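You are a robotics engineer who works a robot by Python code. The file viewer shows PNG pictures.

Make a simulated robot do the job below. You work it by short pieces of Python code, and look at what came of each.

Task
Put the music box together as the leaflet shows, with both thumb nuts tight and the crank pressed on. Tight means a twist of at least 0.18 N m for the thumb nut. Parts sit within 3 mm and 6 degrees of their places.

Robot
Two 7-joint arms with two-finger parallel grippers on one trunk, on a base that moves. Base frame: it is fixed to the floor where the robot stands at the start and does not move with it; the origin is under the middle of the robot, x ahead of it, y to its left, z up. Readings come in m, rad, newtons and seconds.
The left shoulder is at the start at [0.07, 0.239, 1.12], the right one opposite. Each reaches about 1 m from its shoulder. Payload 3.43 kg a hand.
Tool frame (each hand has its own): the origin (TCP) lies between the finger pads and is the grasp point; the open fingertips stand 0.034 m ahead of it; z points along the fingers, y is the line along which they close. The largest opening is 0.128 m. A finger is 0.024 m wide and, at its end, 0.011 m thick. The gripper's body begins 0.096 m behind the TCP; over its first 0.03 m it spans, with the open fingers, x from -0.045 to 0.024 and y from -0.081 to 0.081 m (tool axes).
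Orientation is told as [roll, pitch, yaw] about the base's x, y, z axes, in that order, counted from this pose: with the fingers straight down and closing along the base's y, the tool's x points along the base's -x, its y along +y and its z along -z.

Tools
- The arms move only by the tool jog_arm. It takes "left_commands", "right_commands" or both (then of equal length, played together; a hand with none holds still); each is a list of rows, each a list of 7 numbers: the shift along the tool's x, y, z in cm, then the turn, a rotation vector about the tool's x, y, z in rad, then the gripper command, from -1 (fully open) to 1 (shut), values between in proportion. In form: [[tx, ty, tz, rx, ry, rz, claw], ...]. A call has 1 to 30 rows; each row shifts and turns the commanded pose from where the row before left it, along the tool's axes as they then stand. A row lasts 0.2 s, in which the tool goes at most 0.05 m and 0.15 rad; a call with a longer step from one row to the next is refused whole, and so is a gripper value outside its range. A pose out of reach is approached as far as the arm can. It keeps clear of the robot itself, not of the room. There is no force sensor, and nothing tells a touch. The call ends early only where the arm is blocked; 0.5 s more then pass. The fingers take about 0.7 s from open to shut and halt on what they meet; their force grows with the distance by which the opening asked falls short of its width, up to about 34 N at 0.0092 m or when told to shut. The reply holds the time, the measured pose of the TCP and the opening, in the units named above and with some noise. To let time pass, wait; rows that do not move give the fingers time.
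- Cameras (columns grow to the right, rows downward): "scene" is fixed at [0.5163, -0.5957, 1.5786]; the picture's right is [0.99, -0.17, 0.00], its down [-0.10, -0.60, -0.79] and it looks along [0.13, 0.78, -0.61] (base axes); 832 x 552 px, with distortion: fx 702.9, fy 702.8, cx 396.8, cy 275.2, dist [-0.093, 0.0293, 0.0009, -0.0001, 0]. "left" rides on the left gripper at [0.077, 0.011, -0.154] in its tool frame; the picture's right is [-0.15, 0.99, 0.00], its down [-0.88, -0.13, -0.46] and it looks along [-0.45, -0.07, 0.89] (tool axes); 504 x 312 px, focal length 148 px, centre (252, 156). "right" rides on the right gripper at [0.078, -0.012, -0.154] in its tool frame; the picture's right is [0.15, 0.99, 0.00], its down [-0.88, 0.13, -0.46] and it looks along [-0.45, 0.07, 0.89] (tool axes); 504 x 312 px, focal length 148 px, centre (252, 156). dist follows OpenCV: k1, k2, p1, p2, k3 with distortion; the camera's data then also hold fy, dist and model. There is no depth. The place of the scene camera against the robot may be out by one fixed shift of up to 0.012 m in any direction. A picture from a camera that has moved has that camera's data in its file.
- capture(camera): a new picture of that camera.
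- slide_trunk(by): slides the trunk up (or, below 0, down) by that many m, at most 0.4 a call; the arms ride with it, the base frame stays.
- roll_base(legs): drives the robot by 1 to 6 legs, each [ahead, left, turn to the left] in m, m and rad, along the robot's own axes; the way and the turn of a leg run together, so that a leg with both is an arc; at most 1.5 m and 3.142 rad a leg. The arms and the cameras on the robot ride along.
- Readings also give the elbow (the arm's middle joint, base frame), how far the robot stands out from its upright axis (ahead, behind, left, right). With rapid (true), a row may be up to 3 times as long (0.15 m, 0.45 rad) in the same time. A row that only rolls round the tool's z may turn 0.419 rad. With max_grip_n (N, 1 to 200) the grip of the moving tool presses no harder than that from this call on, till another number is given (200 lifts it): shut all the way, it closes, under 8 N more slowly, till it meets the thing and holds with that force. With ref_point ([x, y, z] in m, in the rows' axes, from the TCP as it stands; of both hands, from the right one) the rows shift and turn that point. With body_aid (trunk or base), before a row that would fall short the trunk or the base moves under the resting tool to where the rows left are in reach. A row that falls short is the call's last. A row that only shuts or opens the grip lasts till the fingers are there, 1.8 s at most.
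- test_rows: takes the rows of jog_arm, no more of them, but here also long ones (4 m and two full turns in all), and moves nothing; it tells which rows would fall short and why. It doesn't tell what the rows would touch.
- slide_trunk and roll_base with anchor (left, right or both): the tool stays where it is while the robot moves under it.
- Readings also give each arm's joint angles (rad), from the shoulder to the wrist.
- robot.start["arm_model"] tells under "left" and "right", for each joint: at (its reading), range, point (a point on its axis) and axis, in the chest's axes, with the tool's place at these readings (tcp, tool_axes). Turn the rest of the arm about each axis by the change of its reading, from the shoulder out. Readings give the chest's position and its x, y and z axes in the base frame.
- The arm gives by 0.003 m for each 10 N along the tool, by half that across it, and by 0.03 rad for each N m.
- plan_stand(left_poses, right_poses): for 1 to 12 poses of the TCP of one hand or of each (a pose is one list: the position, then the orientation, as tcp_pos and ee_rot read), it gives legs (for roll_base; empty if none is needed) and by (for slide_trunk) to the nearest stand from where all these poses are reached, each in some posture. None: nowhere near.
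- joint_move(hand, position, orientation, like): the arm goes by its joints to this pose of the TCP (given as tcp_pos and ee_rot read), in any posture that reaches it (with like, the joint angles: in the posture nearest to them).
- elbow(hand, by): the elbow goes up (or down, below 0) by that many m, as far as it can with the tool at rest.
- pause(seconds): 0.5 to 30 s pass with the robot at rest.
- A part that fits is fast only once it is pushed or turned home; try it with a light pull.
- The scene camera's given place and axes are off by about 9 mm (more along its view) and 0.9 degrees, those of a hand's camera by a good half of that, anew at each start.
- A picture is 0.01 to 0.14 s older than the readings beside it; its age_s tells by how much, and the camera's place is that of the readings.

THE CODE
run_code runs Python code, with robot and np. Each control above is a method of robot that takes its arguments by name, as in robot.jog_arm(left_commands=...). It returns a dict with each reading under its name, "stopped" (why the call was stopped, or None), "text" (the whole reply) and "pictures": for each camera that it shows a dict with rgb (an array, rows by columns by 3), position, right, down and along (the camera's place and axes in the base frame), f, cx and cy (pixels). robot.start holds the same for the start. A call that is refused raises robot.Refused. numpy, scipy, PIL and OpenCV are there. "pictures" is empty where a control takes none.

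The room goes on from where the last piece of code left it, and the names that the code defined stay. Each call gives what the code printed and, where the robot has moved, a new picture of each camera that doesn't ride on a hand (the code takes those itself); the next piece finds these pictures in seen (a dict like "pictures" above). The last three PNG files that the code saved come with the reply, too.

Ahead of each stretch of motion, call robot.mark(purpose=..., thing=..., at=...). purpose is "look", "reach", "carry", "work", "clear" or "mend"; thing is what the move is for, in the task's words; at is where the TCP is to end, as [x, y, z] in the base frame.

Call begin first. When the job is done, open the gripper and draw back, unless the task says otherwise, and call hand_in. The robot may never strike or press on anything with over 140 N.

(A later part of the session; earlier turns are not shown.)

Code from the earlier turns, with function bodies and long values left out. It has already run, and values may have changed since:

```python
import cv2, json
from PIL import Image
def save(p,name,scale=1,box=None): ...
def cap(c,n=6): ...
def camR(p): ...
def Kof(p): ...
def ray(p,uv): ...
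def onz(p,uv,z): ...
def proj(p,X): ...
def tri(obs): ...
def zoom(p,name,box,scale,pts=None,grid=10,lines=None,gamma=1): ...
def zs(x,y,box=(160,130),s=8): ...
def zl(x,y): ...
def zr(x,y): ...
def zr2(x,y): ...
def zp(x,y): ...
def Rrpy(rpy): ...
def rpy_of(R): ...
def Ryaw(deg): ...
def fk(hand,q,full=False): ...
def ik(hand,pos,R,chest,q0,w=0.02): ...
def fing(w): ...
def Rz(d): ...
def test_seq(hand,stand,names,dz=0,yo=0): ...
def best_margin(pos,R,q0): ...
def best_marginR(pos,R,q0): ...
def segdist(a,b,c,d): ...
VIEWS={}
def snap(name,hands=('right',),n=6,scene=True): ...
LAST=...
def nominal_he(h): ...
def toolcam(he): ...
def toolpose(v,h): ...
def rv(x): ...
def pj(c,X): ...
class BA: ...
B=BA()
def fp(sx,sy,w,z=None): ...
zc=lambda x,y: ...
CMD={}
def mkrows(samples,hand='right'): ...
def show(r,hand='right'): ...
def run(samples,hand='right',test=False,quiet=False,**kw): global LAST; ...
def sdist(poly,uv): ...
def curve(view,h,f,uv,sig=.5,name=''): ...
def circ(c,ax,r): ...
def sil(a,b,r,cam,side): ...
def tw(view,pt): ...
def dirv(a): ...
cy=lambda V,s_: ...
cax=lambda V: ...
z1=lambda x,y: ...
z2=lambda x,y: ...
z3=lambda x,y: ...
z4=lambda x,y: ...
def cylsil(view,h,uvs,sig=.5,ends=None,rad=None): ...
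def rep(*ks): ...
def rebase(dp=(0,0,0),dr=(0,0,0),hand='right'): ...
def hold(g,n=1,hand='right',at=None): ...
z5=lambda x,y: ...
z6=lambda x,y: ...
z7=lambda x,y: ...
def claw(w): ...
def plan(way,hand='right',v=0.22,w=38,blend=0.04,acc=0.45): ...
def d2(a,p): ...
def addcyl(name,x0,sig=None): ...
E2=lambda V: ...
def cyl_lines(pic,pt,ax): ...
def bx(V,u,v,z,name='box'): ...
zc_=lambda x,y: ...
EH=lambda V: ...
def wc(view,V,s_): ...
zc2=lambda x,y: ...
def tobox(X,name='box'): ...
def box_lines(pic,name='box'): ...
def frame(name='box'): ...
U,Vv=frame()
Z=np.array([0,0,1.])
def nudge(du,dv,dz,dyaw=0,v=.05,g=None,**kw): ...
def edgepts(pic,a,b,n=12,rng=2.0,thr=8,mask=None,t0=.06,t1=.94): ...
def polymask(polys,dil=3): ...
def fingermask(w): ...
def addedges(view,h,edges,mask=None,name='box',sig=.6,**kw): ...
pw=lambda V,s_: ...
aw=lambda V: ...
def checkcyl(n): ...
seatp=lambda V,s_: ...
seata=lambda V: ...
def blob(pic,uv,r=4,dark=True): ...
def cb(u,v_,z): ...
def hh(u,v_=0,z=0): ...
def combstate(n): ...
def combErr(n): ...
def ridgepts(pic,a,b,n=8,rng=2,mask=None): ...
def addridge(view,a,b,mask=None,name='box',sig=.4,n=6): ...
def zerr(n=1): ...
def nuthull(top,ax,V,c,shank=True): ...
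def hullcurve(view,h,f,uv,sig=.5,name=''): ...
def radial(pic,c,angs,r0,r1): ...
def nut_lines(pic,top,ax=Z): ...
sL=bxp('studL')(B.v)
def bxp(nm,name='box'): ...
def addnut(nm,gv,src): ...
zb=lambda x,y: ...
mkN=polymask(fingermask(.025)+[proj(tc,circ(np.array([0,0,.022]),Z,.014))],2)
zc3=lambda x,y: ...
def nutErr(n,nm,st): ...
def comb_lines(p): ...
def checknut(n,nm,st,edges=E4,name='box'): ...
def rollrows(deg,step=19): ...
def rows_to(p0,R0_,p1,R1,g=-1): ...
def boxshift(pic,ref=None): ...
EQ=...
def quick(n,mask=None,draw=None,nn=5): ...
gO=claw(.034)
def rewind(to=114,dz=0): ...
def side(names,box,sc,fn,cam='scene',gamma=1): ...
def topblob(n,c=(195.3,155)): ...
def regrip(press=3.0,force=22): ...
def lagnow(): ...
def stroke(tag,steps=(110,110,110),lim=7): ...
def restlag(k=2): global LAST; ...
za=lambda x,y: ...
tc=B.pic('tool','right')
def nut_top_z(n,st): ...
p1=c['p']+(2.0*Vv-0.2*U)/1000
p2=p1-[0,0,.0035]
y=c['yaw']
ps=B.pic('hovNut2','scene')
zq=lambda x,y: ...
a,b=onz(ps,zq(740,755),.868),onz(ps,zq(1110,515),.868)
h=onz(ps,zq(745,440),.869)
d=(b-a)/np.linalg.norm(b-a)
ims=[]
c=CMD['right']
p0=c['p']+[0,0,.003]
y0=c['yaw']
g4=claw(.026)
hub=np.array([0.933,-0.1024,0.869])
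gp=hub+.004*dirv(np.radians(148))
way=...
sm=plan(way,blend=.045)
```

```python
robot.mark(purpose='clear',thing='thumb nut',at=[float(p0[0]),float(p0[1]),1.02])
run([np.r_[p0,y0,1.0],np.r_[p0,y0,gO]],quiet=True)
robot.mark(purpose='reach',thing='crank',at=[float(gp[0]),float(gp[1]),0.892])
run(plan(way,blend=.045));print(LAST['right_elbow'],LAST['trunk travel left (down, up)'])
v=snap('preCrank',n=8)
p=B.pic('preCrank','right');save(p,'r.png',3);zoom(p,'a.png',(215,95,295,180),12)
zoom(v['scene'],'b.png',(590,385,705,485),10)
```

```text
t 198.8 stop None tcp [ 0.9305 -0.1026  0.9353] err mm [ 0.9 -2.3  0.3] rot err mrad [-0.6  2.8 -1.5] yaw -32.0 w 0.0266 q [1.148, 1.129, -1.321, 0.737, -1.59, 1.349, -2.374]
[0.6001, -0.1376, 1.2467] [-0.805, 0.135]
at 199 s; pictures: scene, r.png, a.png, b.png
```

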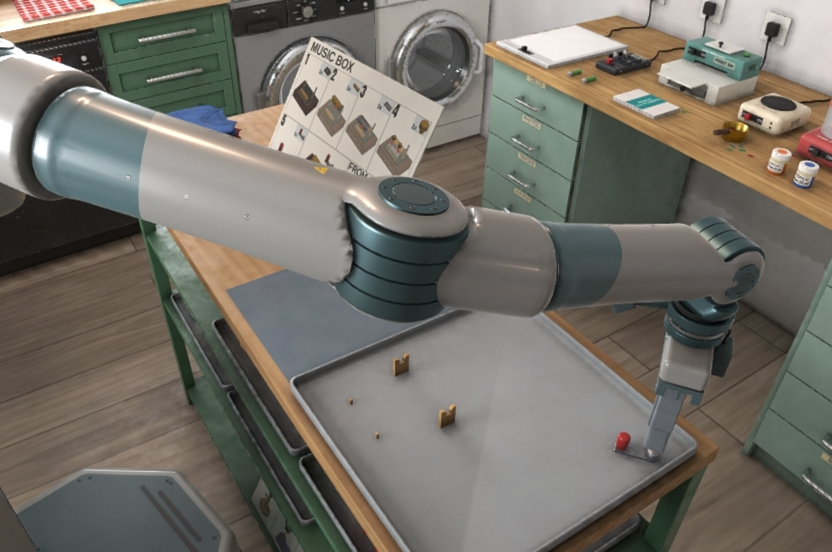

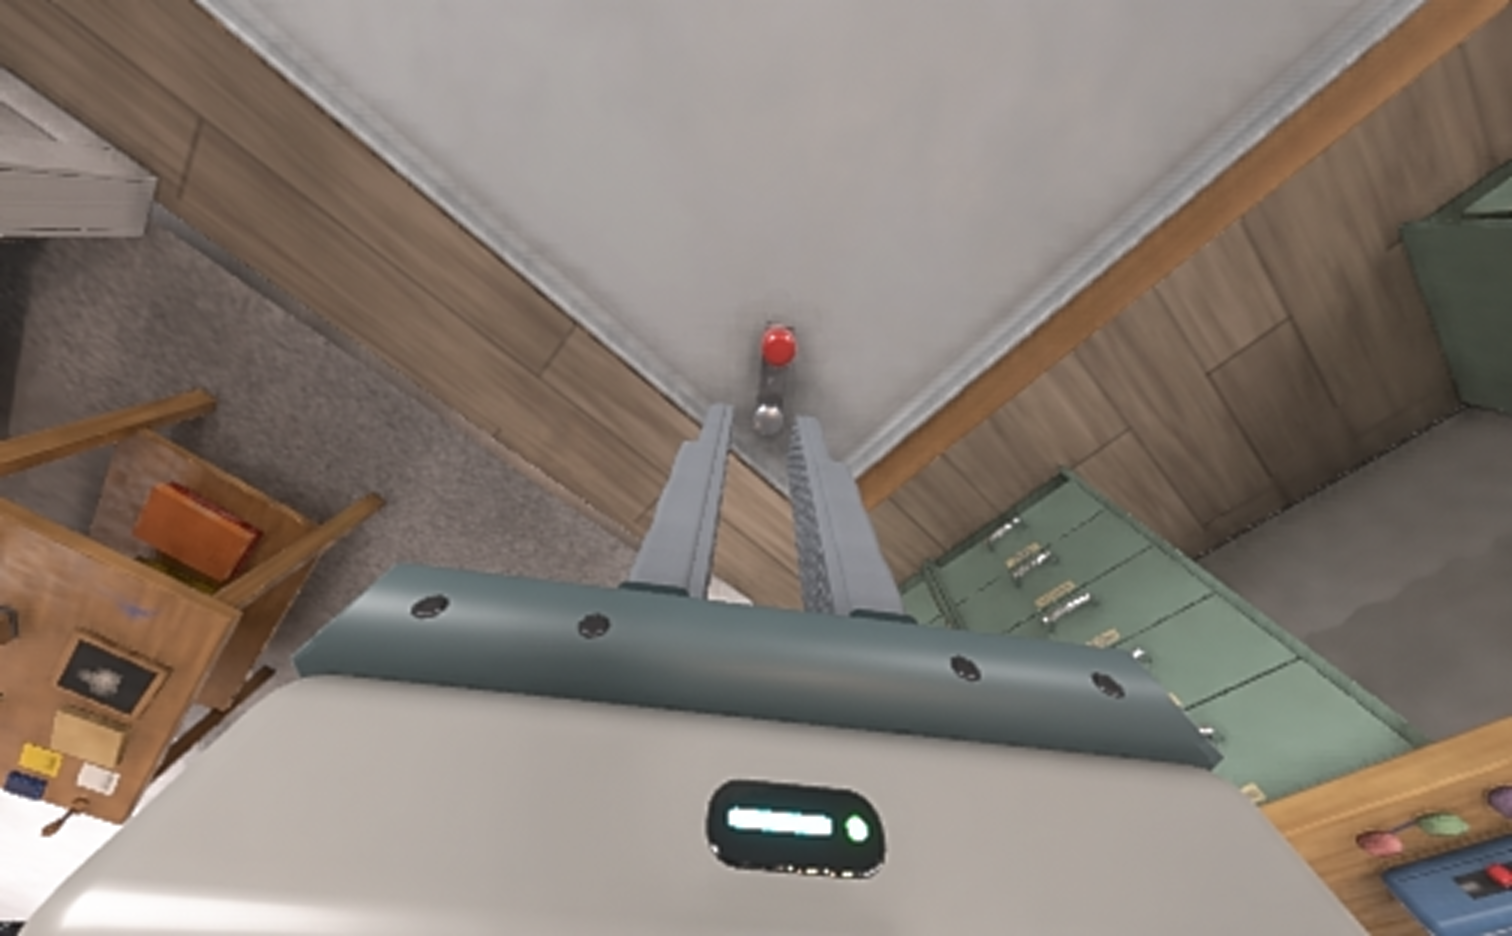

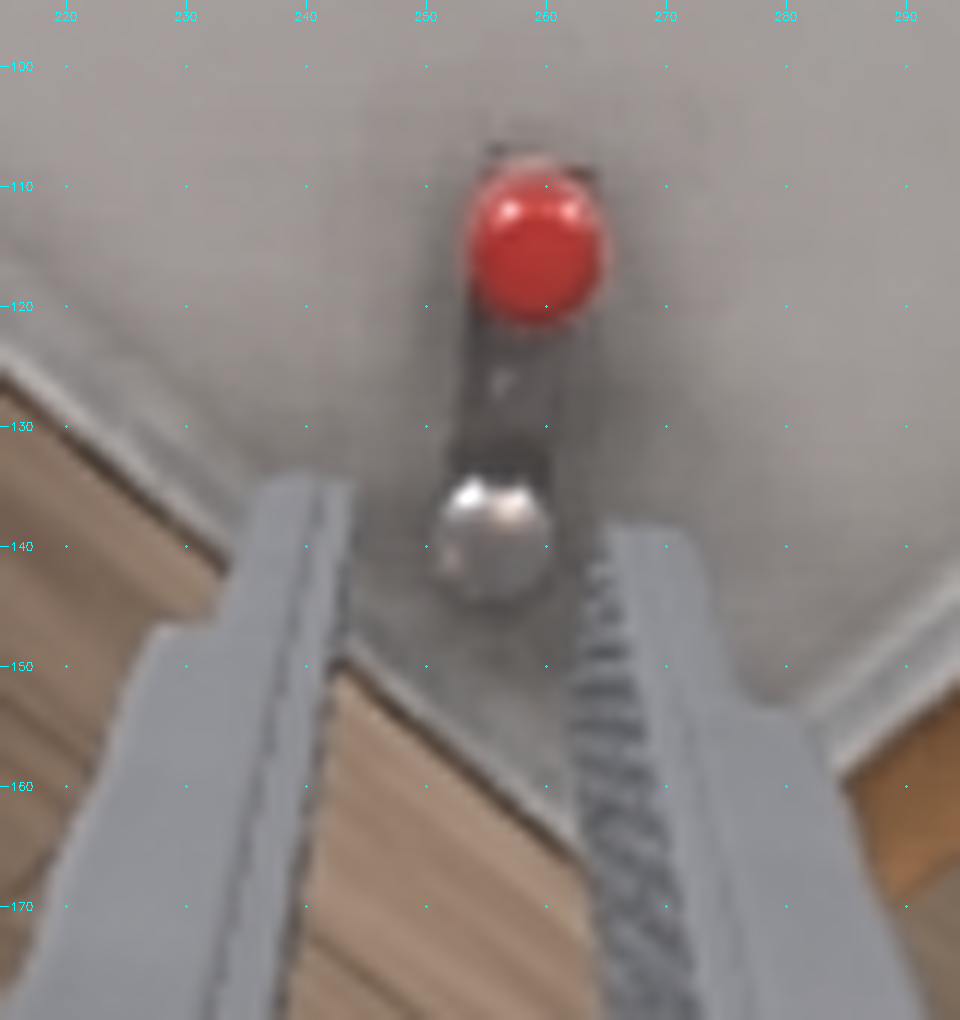

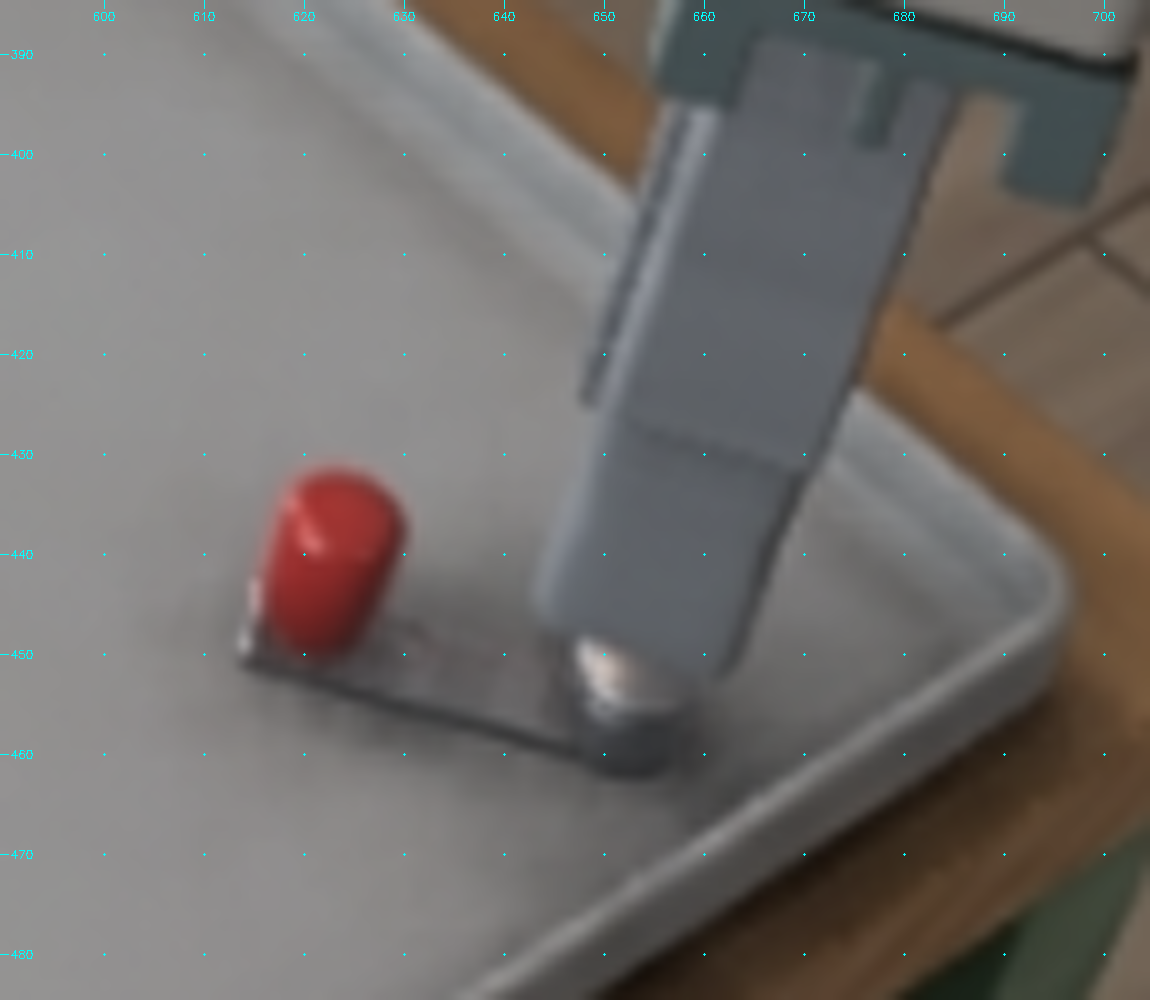

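```python
B.var('crank',[.933,-.1024,.8544,np.radians(148)]);B.var('crd',[.008,.013,.0395,.0077,.027,.007,.048],[.0005,.003,.0006,.0005,.004,.0004,.001])
def crp(V,s_,t,z,nm='crank'):
    c=V[nm];d=dirv(c[3]);return c[:3]+d*s_+dirv(c[3]+np.pi/2)*t+Z*z
def rcyl(b,ax,r,h,ch=.001): return np.concatenate([circ(b,ax,r),circ(b+ax*(h-ch),ax,r),circ(b+ax*h,ax,r-ch)])
hubP=lambda V,c:rcyl(crp(V,0,0,0),Z,V['crd'][0],V['crd'][1])
knobP=lambda V,c:rcyl(crp(V,V['crd'][2],0,.003),Z,V['crd'][3],V['crd'][4]-.003,.0015)
za=lambda x,y:zs(x,y,(215,95),12)
hullcurve('preCrank','right',hubP,[za(430,540),za(445,582),za(488,602),za(530,587),za(553,542),za(548,480),za(500,440),za(452,465)],.5,'hub')
hullcurve('preCrank','right',knobP,[za(467,245),za(485,300),za(537,325),za(585,302),za(605,250),za(590,195),za(537,165),za(483,190)],.4,'knob')
hullcurve('start','scene',hubP,[zq(648,480),zq(665,570),zq(745,600),zq(815,575),zq(843,490),zq(830,415),zq(755,380),zq(680,392)],.5,'hub')
hullcurve('start','scene',knobP,[zq(335,163),zq(405,190),zq(434,250),zq(405,345),zq(350,423),zq(300,432),zq(235,370),zq(232,300),zq(265,195)],.4,'knob')
B.line('start','scene',lambda V:crp(V,0,V['crd'][5],0),lambda V:crp(V,.04,V['crd'][5],0),[zq(205,447),zq(430,508),zq(660,572)],.5)
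B.obs('start','scene',lambda V:crp(V,V['crd'][6],V['crd'][5],0),zq(197,445),.5)
B.fn('crz',lambda V:(V['crank'][2]-(V['nut1'][2]-V['nuts'][1]))/.0007)
B.var('rim',[.93,-.129,.868,np.radians(22.7)])
ra=lambda V:V['rim'][:3];rb=lambda V:V['rim'][:3]+.05*dirv(V['rim'][3])
B.line('start','scene',ra,rb,[zq(740,755),zq(1110,515),(560,514.5)][:2],.6);B.line('preCrank','right',ra,rb,[za(10,357),za(215,540),za(400,692),za(560,830)],.5);B.fn('rimx',lambda V:(V['rim'][0]-.93)/.001)
zb=lambda x,y:zs(x,y,(590,385),10)
B.obs('preCrank','scene',tw('preCrank',(-.0116,-.0245,.0342)),zb(724,678),1.5)
# spindle collar
B.var('collar',[.049,.0055],[.003,.001])
def colP(V,c=None): return circ(bx(V,V['shaftp'][0],V['shaftp'][1],V['collar'][0]),Z,V['collar'][1])
def tile(n,pts_):
    p=B.pic(n,'right') if n in('onNut1b','hovNut1','onNut2b','hovNut2') else None
    return p
TQ={}
for i,n in enumerate(('onNut1b','hovNut1','t1_1','t2_2','onNut2b','hovNut2','combDone','cylDone','inCyl2','u4_1')):
    if (n,'right') in B.tp and n not in('t1_1','t2_2','u4_1'):p=B.pic(n,'right')
    else:
        p0_,R0_=toolpose(VIEWS[n],'right');t,Rc=B.he('right');C=Rc@R0_.T;p=dict(position=p0_+R0_@t,right=C[0],down=C[1],along=C[2],f=147.9,cx=252.,cy=156.)
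    TQ[n]=(proj(p,bxp('shaft')(B.v))[0].round().astype(int)-14,((i%4)*319,(i//4)*319))
zt=lambda n,x,y:zs(x-TQ[n][1][0],y-TQ[n][1][1],TQ[n][0],11)
for n,P_ in dict(onNut1b=[(190,91),(243,113),(266,170),(250,215),(210,231),(165,208)],hovNut1=[(492,96),(540,117),(562,170),(545,212),(510,224),(467,203)],t1_1=[(805,74),(862,105),(884,175),(862,232),(820,250),(770,218),(748,150)],t2_2=[(1140,84),(1195,112),(1215,180),(1193,238),(1150,255),(1100,222),(1079,155)],onNut2b=[(182,397),(228,415),(246,460),(222,495),(145,413)],hovNut2=[(502,405),(541,422),(554,462),(530,497),(465,422)],u4_1=[(508,720),(555,742),(571,790),(555,833),(520,846),(466,738)]).items():
    if n in('t1_1','t2_2','u4_1'):addedges(n,'right',EQ,mkN)
    curve(n,'right',colP,[zt(n,*q) for q in P_],.5,'collar')
curve('start','scene',colP,[(246.8,158.2),(253.2,157.3),(250.2,159.4)],.6,'collar')
B.solve(show=4);rep('he_right','crank','crd','rim','shaftp','collar','box')
tp,tR=B.tool('preCrank');print(np.degrees(B.v['crank'][3]),B.v['crank'][:3]-tp,tp-CMD['right']['p'],'hub-rim',np.cross(dirv(B.v['rim'][3]),B.v['crank'][:3]-B.v['rim'][:3])[2])
p=B.pic('preCrank','right');hl=lambda P_:(lambda q:q[np.r_[cv2.convexHull(q.astype(np.float32),returnPoints=False)[:,0],cv2.convexHull(q.astype(np.float32),returnPoints=False)[0,0]]])(proj(p,P_))
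zoom(p,'a.png',(215,95,295,180),12,lines=[hl(hubP(B.v,0)),hl(knobP(B.v,0)),proj(p,[ra(B.v)-.05*dirv(B.v['rim'][3]),rb(B.v)])],grid=0)
p=B.pic('t1_1','right');q=TQ['t1_1'][0];zoom(p,'b.png',(q[0],q[1],q[0]+29,q[1]+29),16,lines=[proj(p,colP(B.v)),proj(p,circ(bxp('shaft')(B.v),Z,.002))],grid=0)
```

```text
rms 0.74 n 1983 370 it 4
he_right [ 0.0008 -0.0003  0.0011  0.0054  0.0077  0.0057] [0.3 0.3 0.7 1.3 1.  1.1]
crank [ 0.9362 -0.1016  0.8548  2.5999] [ 0.7  0.6  1.  10.1]
crd [0.0085 0.0123 0.0398 0.0075 0.0264 0.0076 0.0477] [0.2 0.9 0.3 0.2 0.8 0.3 0.6]
rim [ 0.93   -0.1303  0.869   0.3942] [ 1.   0.8  1.3 10.5]
shaftp [-0.0536  0.0264  0.0575] [0.2 0.3 0.7]
collar [0.0495 0.0057] [0.6 0.1]
box [0.3832 0.6528 0.8932 2.11  ] [0.2 0.2 0.8 1.3]
148.96098554720078 [ 0.0067  0.0008 -0.0802] [-0.0002 -0.0021  0.    ] hub-rim 0.024128024289647748
at 199 s; pictures: a.png, b.png
```

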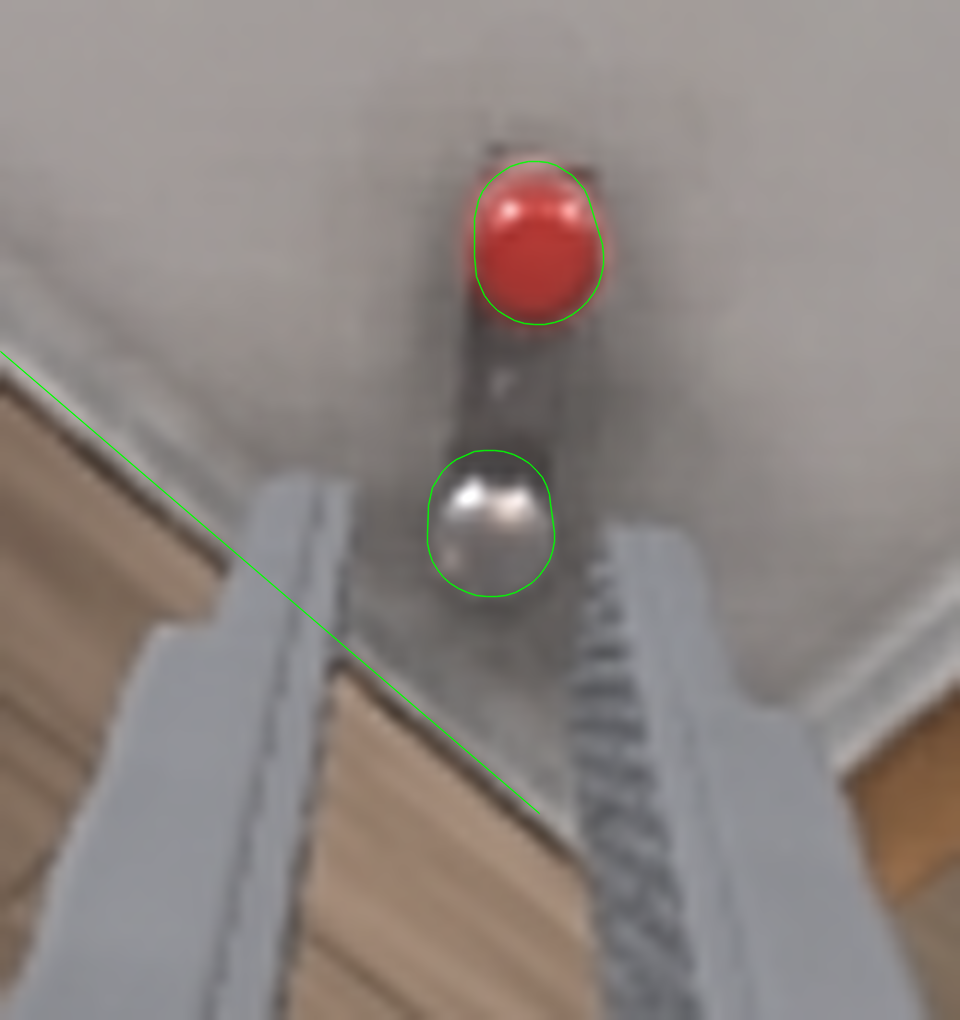

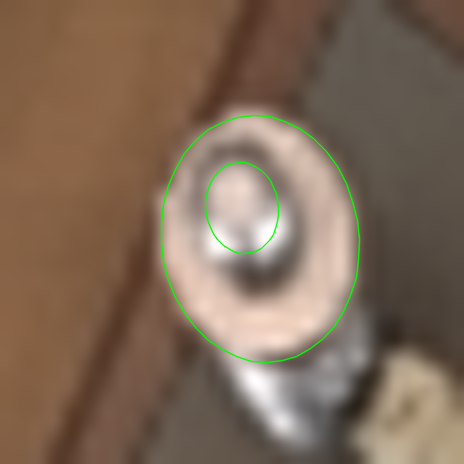

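```python
a=B.v['crank'][3];tg=B.v['crank'][:3]+.0055*dirv(a)+.0012*dirv(a-np.pi/2);tg[2]=0.891
tgt=tg-(tp-CMD['right']['p']);yk=np.degrees(a)-180
c=CMD['right']
sm=plan([([tgt[0],tgt[1],.922],yk,g4),(tgt,yk,g4)],v=.06,blend=.005)
run(sm);e=zerr();print(e)
if e[2]<1.5: run(hold(1.0,2))
v=snap('gripCrank',n=6)
p=B.pic('gripCrank','right');zoom(p,'a.png',(215,95,295,180),12,lines=[hl(hubP(B.v,0)),hl(knobP(B.v,0))])
zoom(v['scene'],'b.png',(590,385,705,485),10)
```

```text
t 200.3 stop None tcp [ 0.9329 -0.0973  0.8913] err mm [ 0.7 -1.7  0.3] rot err mrad [-1.9  4.6 -1.3] yaw -31.0 w 0.0266 q [1.107, 1.065, -1.326, 0.634, -1.567, 1.299, -2.436]
[ 0.3619 -1.3934 -0.5473]
t 201.0 stop None tcp [ 0.9331 -0.0972  0.891 ] err mm [ 0.9 -1.6  0. ] rot err mrad [-1.9  4.6 -1.3] yaw -31.0 w 0.0151 q [1.107, 1.063, -1.326, 0.63, -1.567, 1.299, -2.438]
at 201 s; pictures: scene, a.png, b.png
```

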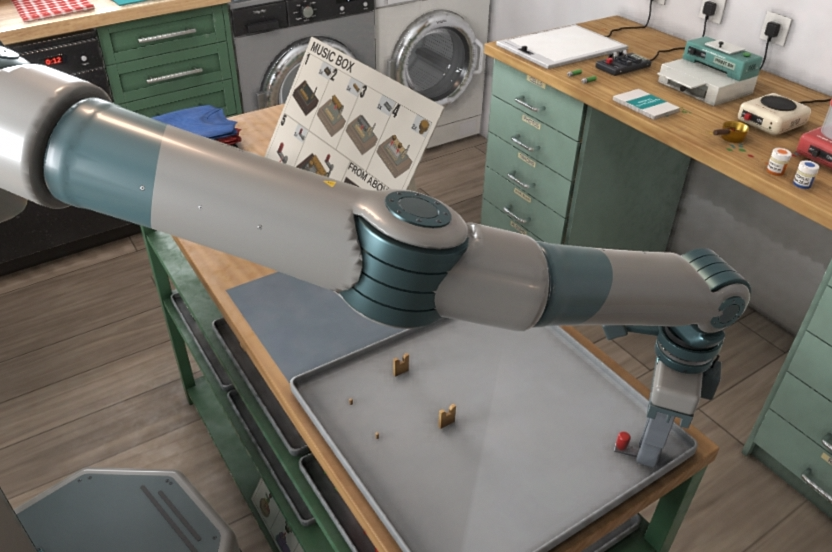

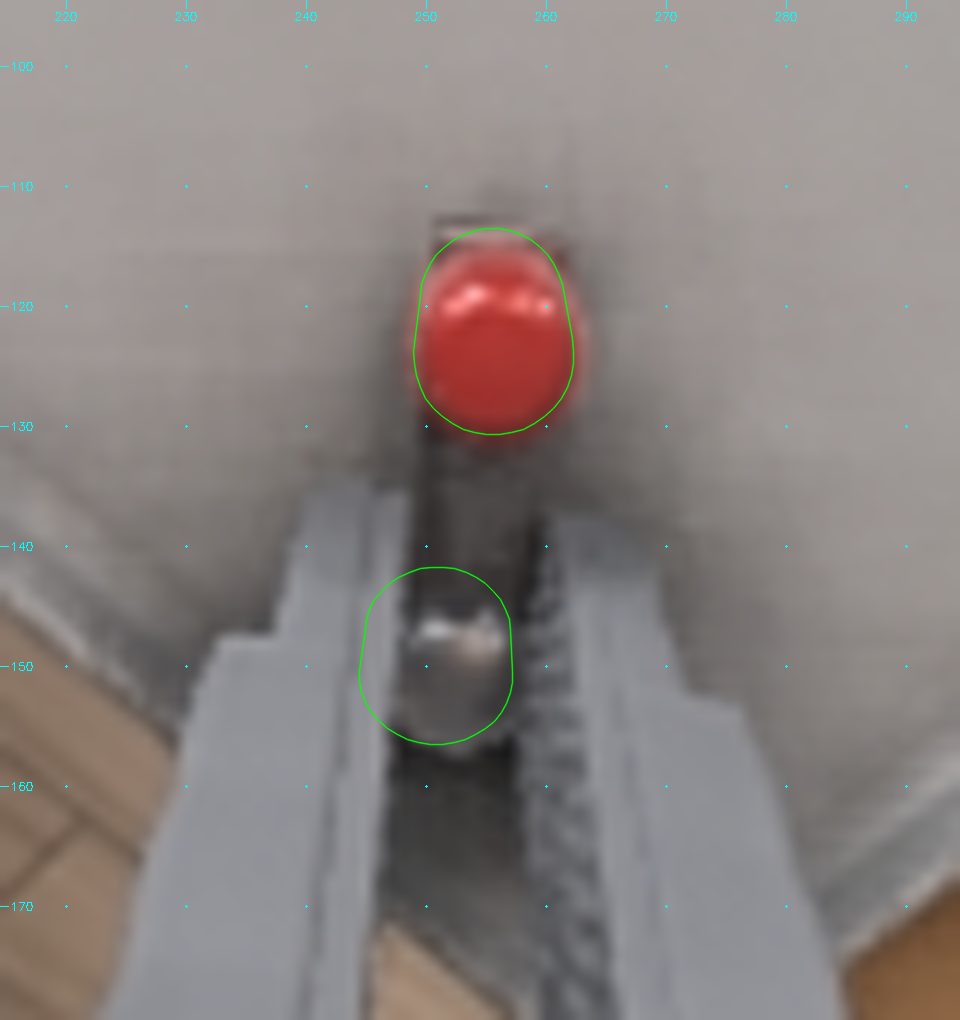

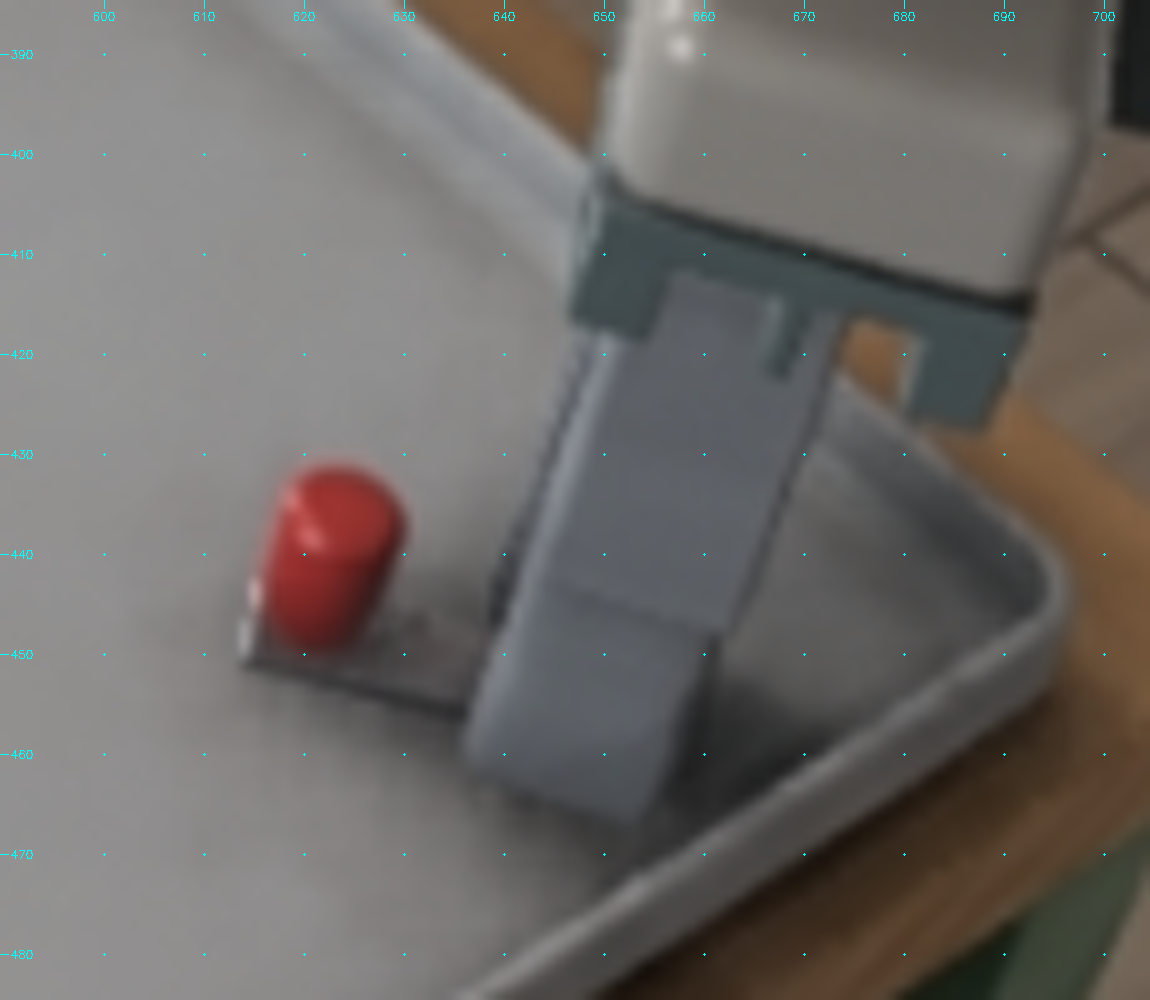

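```python
U,Vv=frame();sp=bxp('shaft')(B.v);t=sp+.0058*U-[.0012,0,0];print(sp)
c=CMD['right']['p']
sm=plan([([c[0]-.002,c[1]+.002,0.975],yk,1.0),([0.70,0.10,1.02],-42,1.0),([0.51,0.38,1.045],-52,1.0),([t[0],t[1],1.045],-58,1.0),([t[0],t[1],0.998],-58,1.0)],blend=.045)
run(sm,test=True)
robot.mark(purpose='carry',thing='crank',at=[float(t[0]),float(t[1]),0.979])
run(sm);print(LAST['right_elbow'])
v=snap('hovCrank',n=8)
p=B.pic('hovCrank','right');zoom(p,'a.png',(165,10,305,175),6,lines=box_lines(p)[:1]+comb_lines(p)+[proj(p,colP(B.v))])
zoom(p,'b.png',(230,105,280,165),16)
zoom(v['scene'],'c.png',(215,115,280,190),14,grid=5)
```

```text
[0.4333 0.6204 0.9507]
every row is in reach 26
t 207.5 stop None tcp [0.4318 0.6251 0.9973] err mm [ 2.7 -0.3 -0.7] rot err mrad [1.  4.1 1.3] yaw -58.0 w 0.0151 q [1.321, 0.04, -1.447, 1.484, -1.833, 1.655, -0.094]
[0.5533, 0.3043, 1.214]
at 207 s; pictures: scene, a.png, b.png, c.png
```

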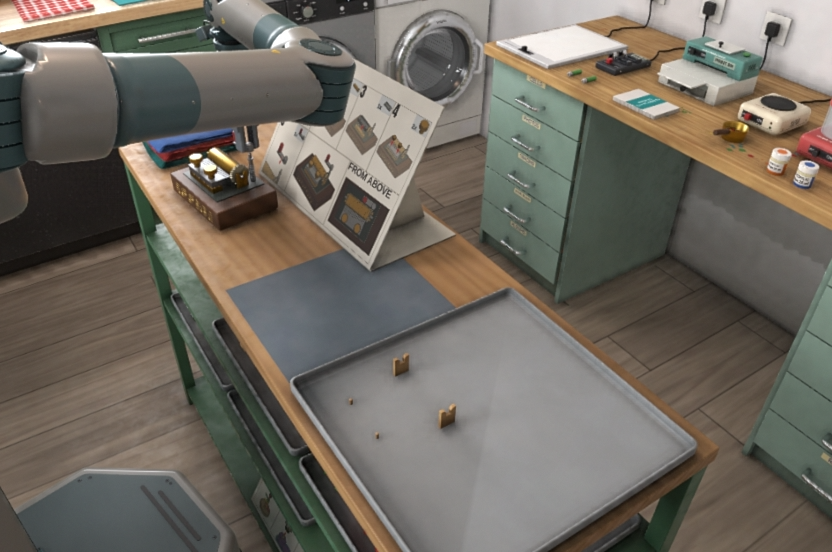

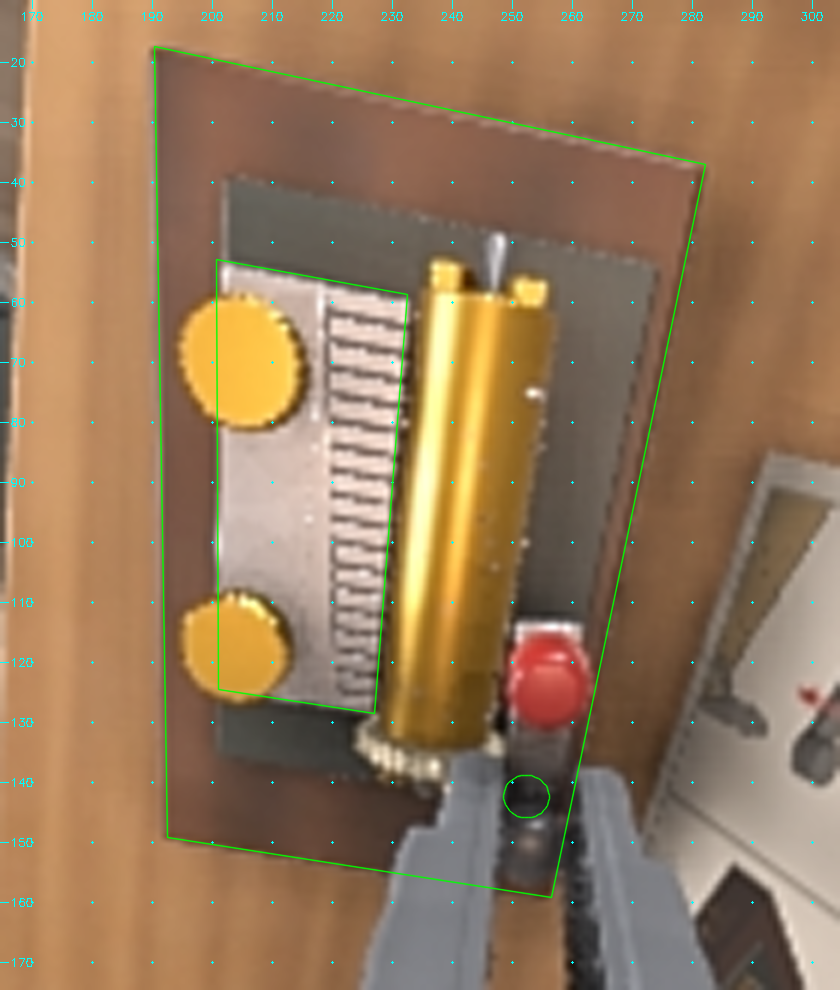

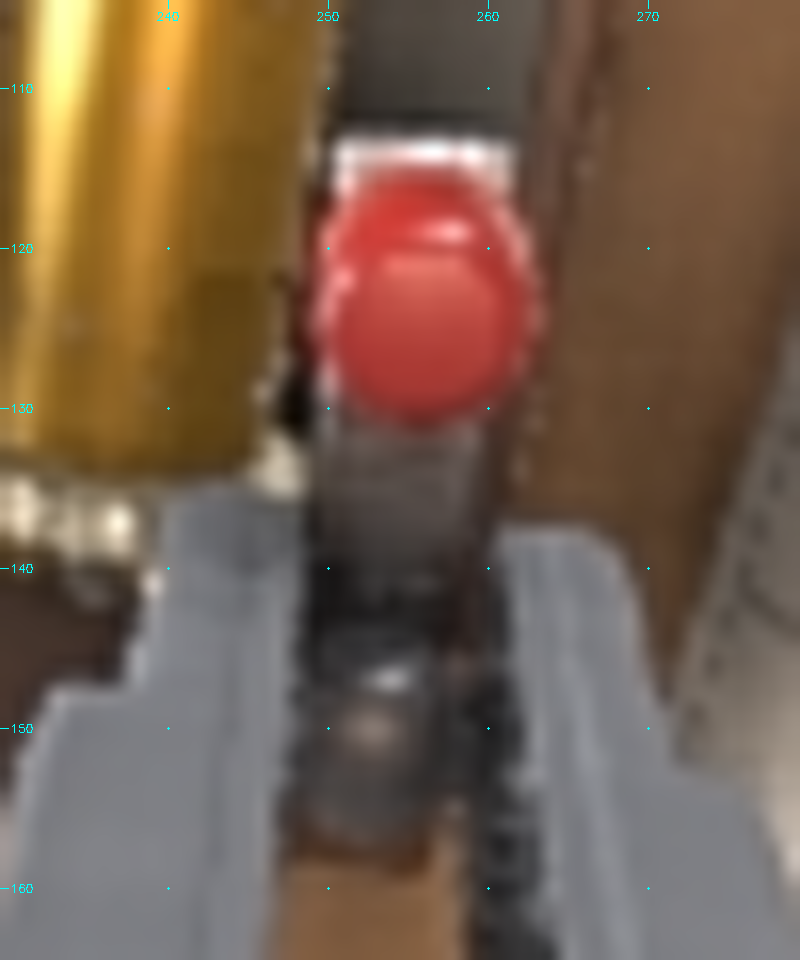

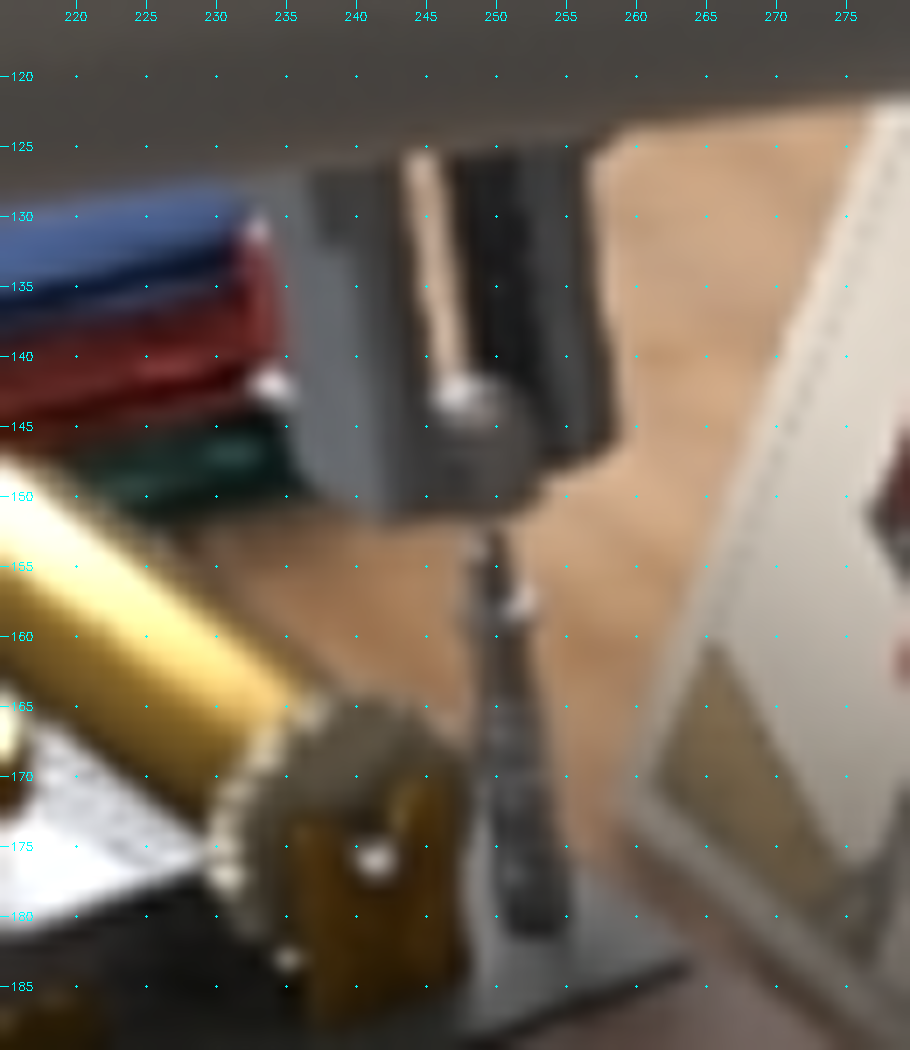

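```python
B.var('crH',[-.0058,0,.0362,0,0,0],[.003,.0003,.003,.02,.02,.1]);B.tool('gripCrank')
def ck(V,s_,t,z): c=V['crH'];return c[:3]+rv(c[3:])@np.array([s_,-t,-z])
cka=lambda V:rv(V['crH'][3:])@-Z
hubH=lambda V,c=None:rcyl(ck(V,0,0,0),cka(V),V['crd'][0],V['crd'][1])
knobH=lambda V,c=None:rcyl(ck(V,V['crd'][2],0,.003),cka(V),V['crd'][3],V['crd'][4]-.003,.0015)
zb=lambda x,y:zs(x,y,(230,105),16);za=lambda x,y:zs(x,y,(215,95),12);zc=lambda x,y:zs(x,y,(215,115),14)
hullcurve('tool','right',knobH,[zb(313,320),zb(345,398),zb(420,428),zb(500,395),zb(541,315),zb(330,225)],.4,'knobH')
hullcurve('tool','right',hubH,[zb(325,835),zb(365,852),zb(410,838),za(425,745),za(455,757),za(490,742)],.5,'hubH')
B.line('tool','right',lambda V:ck(V,V['crd'][6],-.007,.0015),lambda V:ck(V,V['crd'][6],.007,.0015),[zb(345,137),zb(430,137),zb(505,142)],.6)
def tie(V):
    a=tw('gripCrank',lambda V:ck(V,0,0,0))(V)-V['crank'][:3];b=tw('gripCrank',lambda V:ck(V,.04,0,0))(V)-crp(V,.04,0,0);c=tw('gripCrank',lambda V:ck(V,0,.02,0))(V)-V['crank'][:3]
    return np.array([a@dirv(V['crank'][3])/.0004,a[2]/.0003,b[2]/.0003,c[2]/.0004])
B.fn('crtie',tie);B.fn('hubr',lambda V:(V['crd'][0]-.008)/.0002)
def twp(view,f):
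    def g(V,c=None): p,R=B.tool(view,'right',V);return f(V)@R.T+p
    return g
hullcurve('hovCrank','scene',twp('hovCrank',hubH),[zc(480,375),zc(525,400),zc(541,480),zc(490,521),zc(530,505)],.6,'hubS')
mkK=polymask(fingermask(.016)+[cv2.convexHull(proj(tc,np.concatenate([hubH(B.v),knobH(B.v)])).astype(np.float32))[:,0],proj(tc,circ(np.array([.04,0,.03]),Z,.012))],2)
E6=[('box_FR','box_FL'),('box_FL','box_BL'),('box_BL','box_BR'),('box_BR','box_FR'),('pl_FL','pl_BL'),('pl_BL','pl_BR'),('c_FL','c_BL')]
ep=addedges('hovCrank','right',E6,mkK)
z8=lambda x,y:zs(x,y,(165,10),6)
B.obs('hovCrank','right',bxp('fLb'),z8(529,291),.5)
B.solve(show=4);rep('crH','crd','shaftp','collar','n_hovCrank_right')
def crErr(n):
    h=tobox(tw(n,lambda V:ck(V,0,0,0))(B.v))*1000;k=tobox(tw(n,lambda V:ck(V,.04,0,0))(B.v))*1000;s_=B.v['shaftp']*1000
    e=np.r_[h[0]-s_[0],h[1]-s_[1],h[2]-B.v['collar'][0]*1000,np.degrees(-(k[1]-h[1])/40),np.degrees((k[2]-h[2])/40)]
    print('hub - spindle u,v; above collar; yaw, pitch',e.round(2),'meas-cmd',B.tool(n)[0]-CMD['right']['p']);return e
e=crErr('hovCrank')
def hullof(p,P_):
    q=proj(p,P_);i=cv2.convexHull(q.astype(np.float32),returnPoints=False)[:,0];return q[np.r_[i,i[0]]]
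def drawcr(n):
    p=B.pic(n,'right');zoom(p,'a.png',(165,0,305,175),6,lines=box_lines(p)[:1]+comb_lines(p)+[hullof(tc,hubH(B.v)),hullof(tc,knobH(B.v))],grid=0)
    p=B.pic(n,'scene');zoom(p,'c.png',(215,115,280,190),14,grid=0,lines=[hullof(p,twp(n,hubH)(B.v)),proj(p,colP(B.v))]+box_lines(p)[5:6])
tc=B.pic('tool','right');drawcr('hovCrank')
```

```text
rms 0.75 n 2073 388 it 4
crH [-0.0062 -0.0001  0.0359 -0.0018 -0.002  -0.0375] [ 0.4  0.3  0.9 13.3  8.  11.2]
crd [0.0082 0.0132 0.0399 0.0076 0.0264 0.0076 0.048 ] [0.1 0.7 0.3 0.1 0.7 0.3 0.4]
shaftp [-0.0535  0.0263  0.0574] [0.2 0.3 0.7]
collar [0.0493 0.0057] [0.6 0.1]
n_hovCrank_right [ 0.0003  0.0006  0.0003  0.0009  0.     -0.0001] [0.3 0.3 0.4 1.2 1.2 1.1]
hub - spindle u,v; above collar; yaw, pitch [-0.69  1.23 18.31  3.37  0.12] meas-cmd [ 0.0024  0.0002 -0.0011]
at 207 s; pictures: a.png, c.png
```

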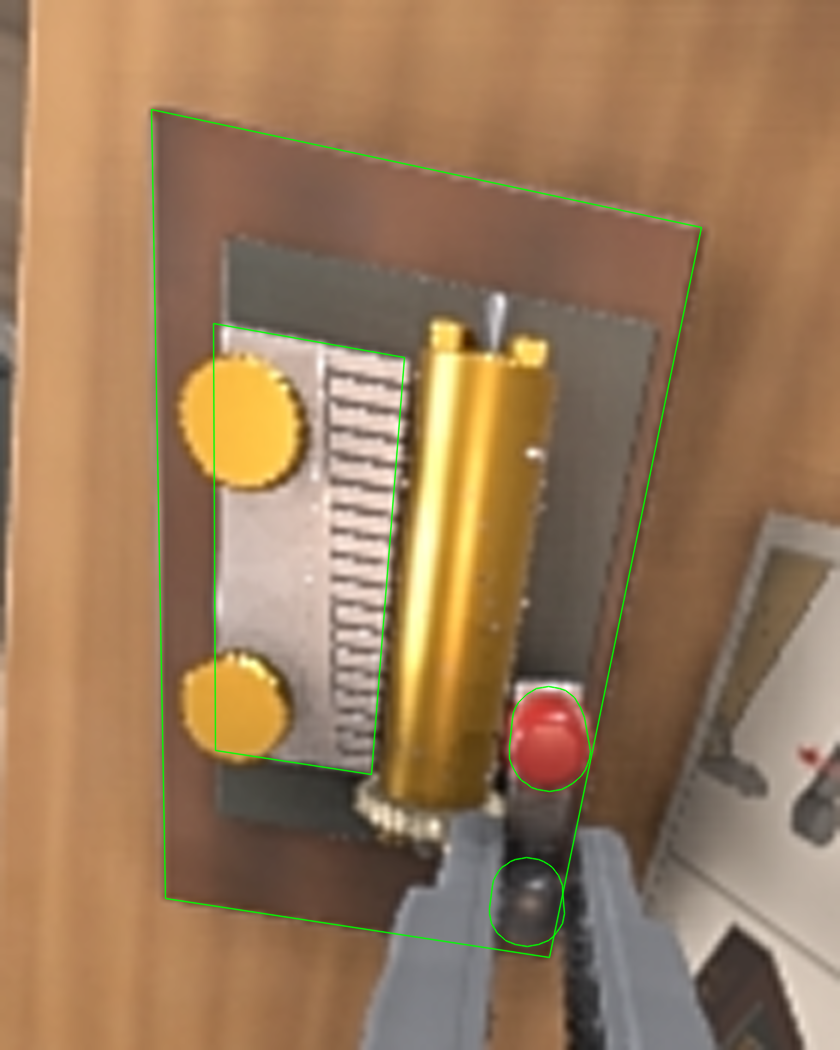

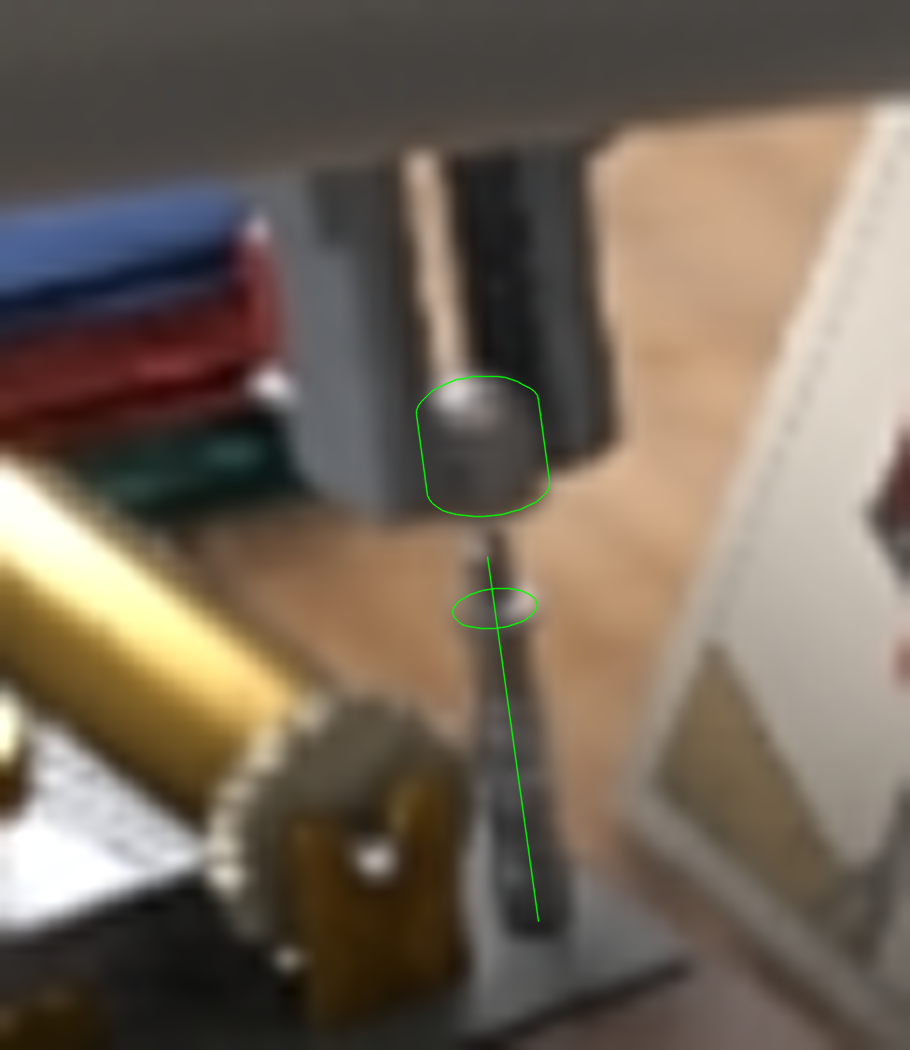

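```python
nudge(0.7,-0.7,-4.3,-3.3,v=.02)
def checkcr(n):
    v=snap(n,n=8);addedges(n,'right',E6,mkK);B.solve(show=4.5);e=crErr(n);drawcr(n);return e
e=checkcr('hovCrank2')
zoom(VIEWS['hovCrank2']['scene'],'b.png',(232,132,268,172),24,grid=5)
```

```text
t 208.2 stop None tcp [0.4309 0.6256 0.9926] err mm [ 2.7 -0.  -1.1] rot err mrad [-2.3  2.1  2.9] yaw -61.3 w 0.0151 q [1.312, 0.037, -1.447, 1.477, -1.84, 1.655, -0.042]
rms 0.75 n 2127 394 it 1
hub - spindle u,v; above collar; yaw, pitch [ 0.01  0.2  14.25  0.14 -0.13] meas-cmd [ 0.0024  0.0003 -0.0009]
at 208 s; pictures: scene, a.png, c.png, b.png
```

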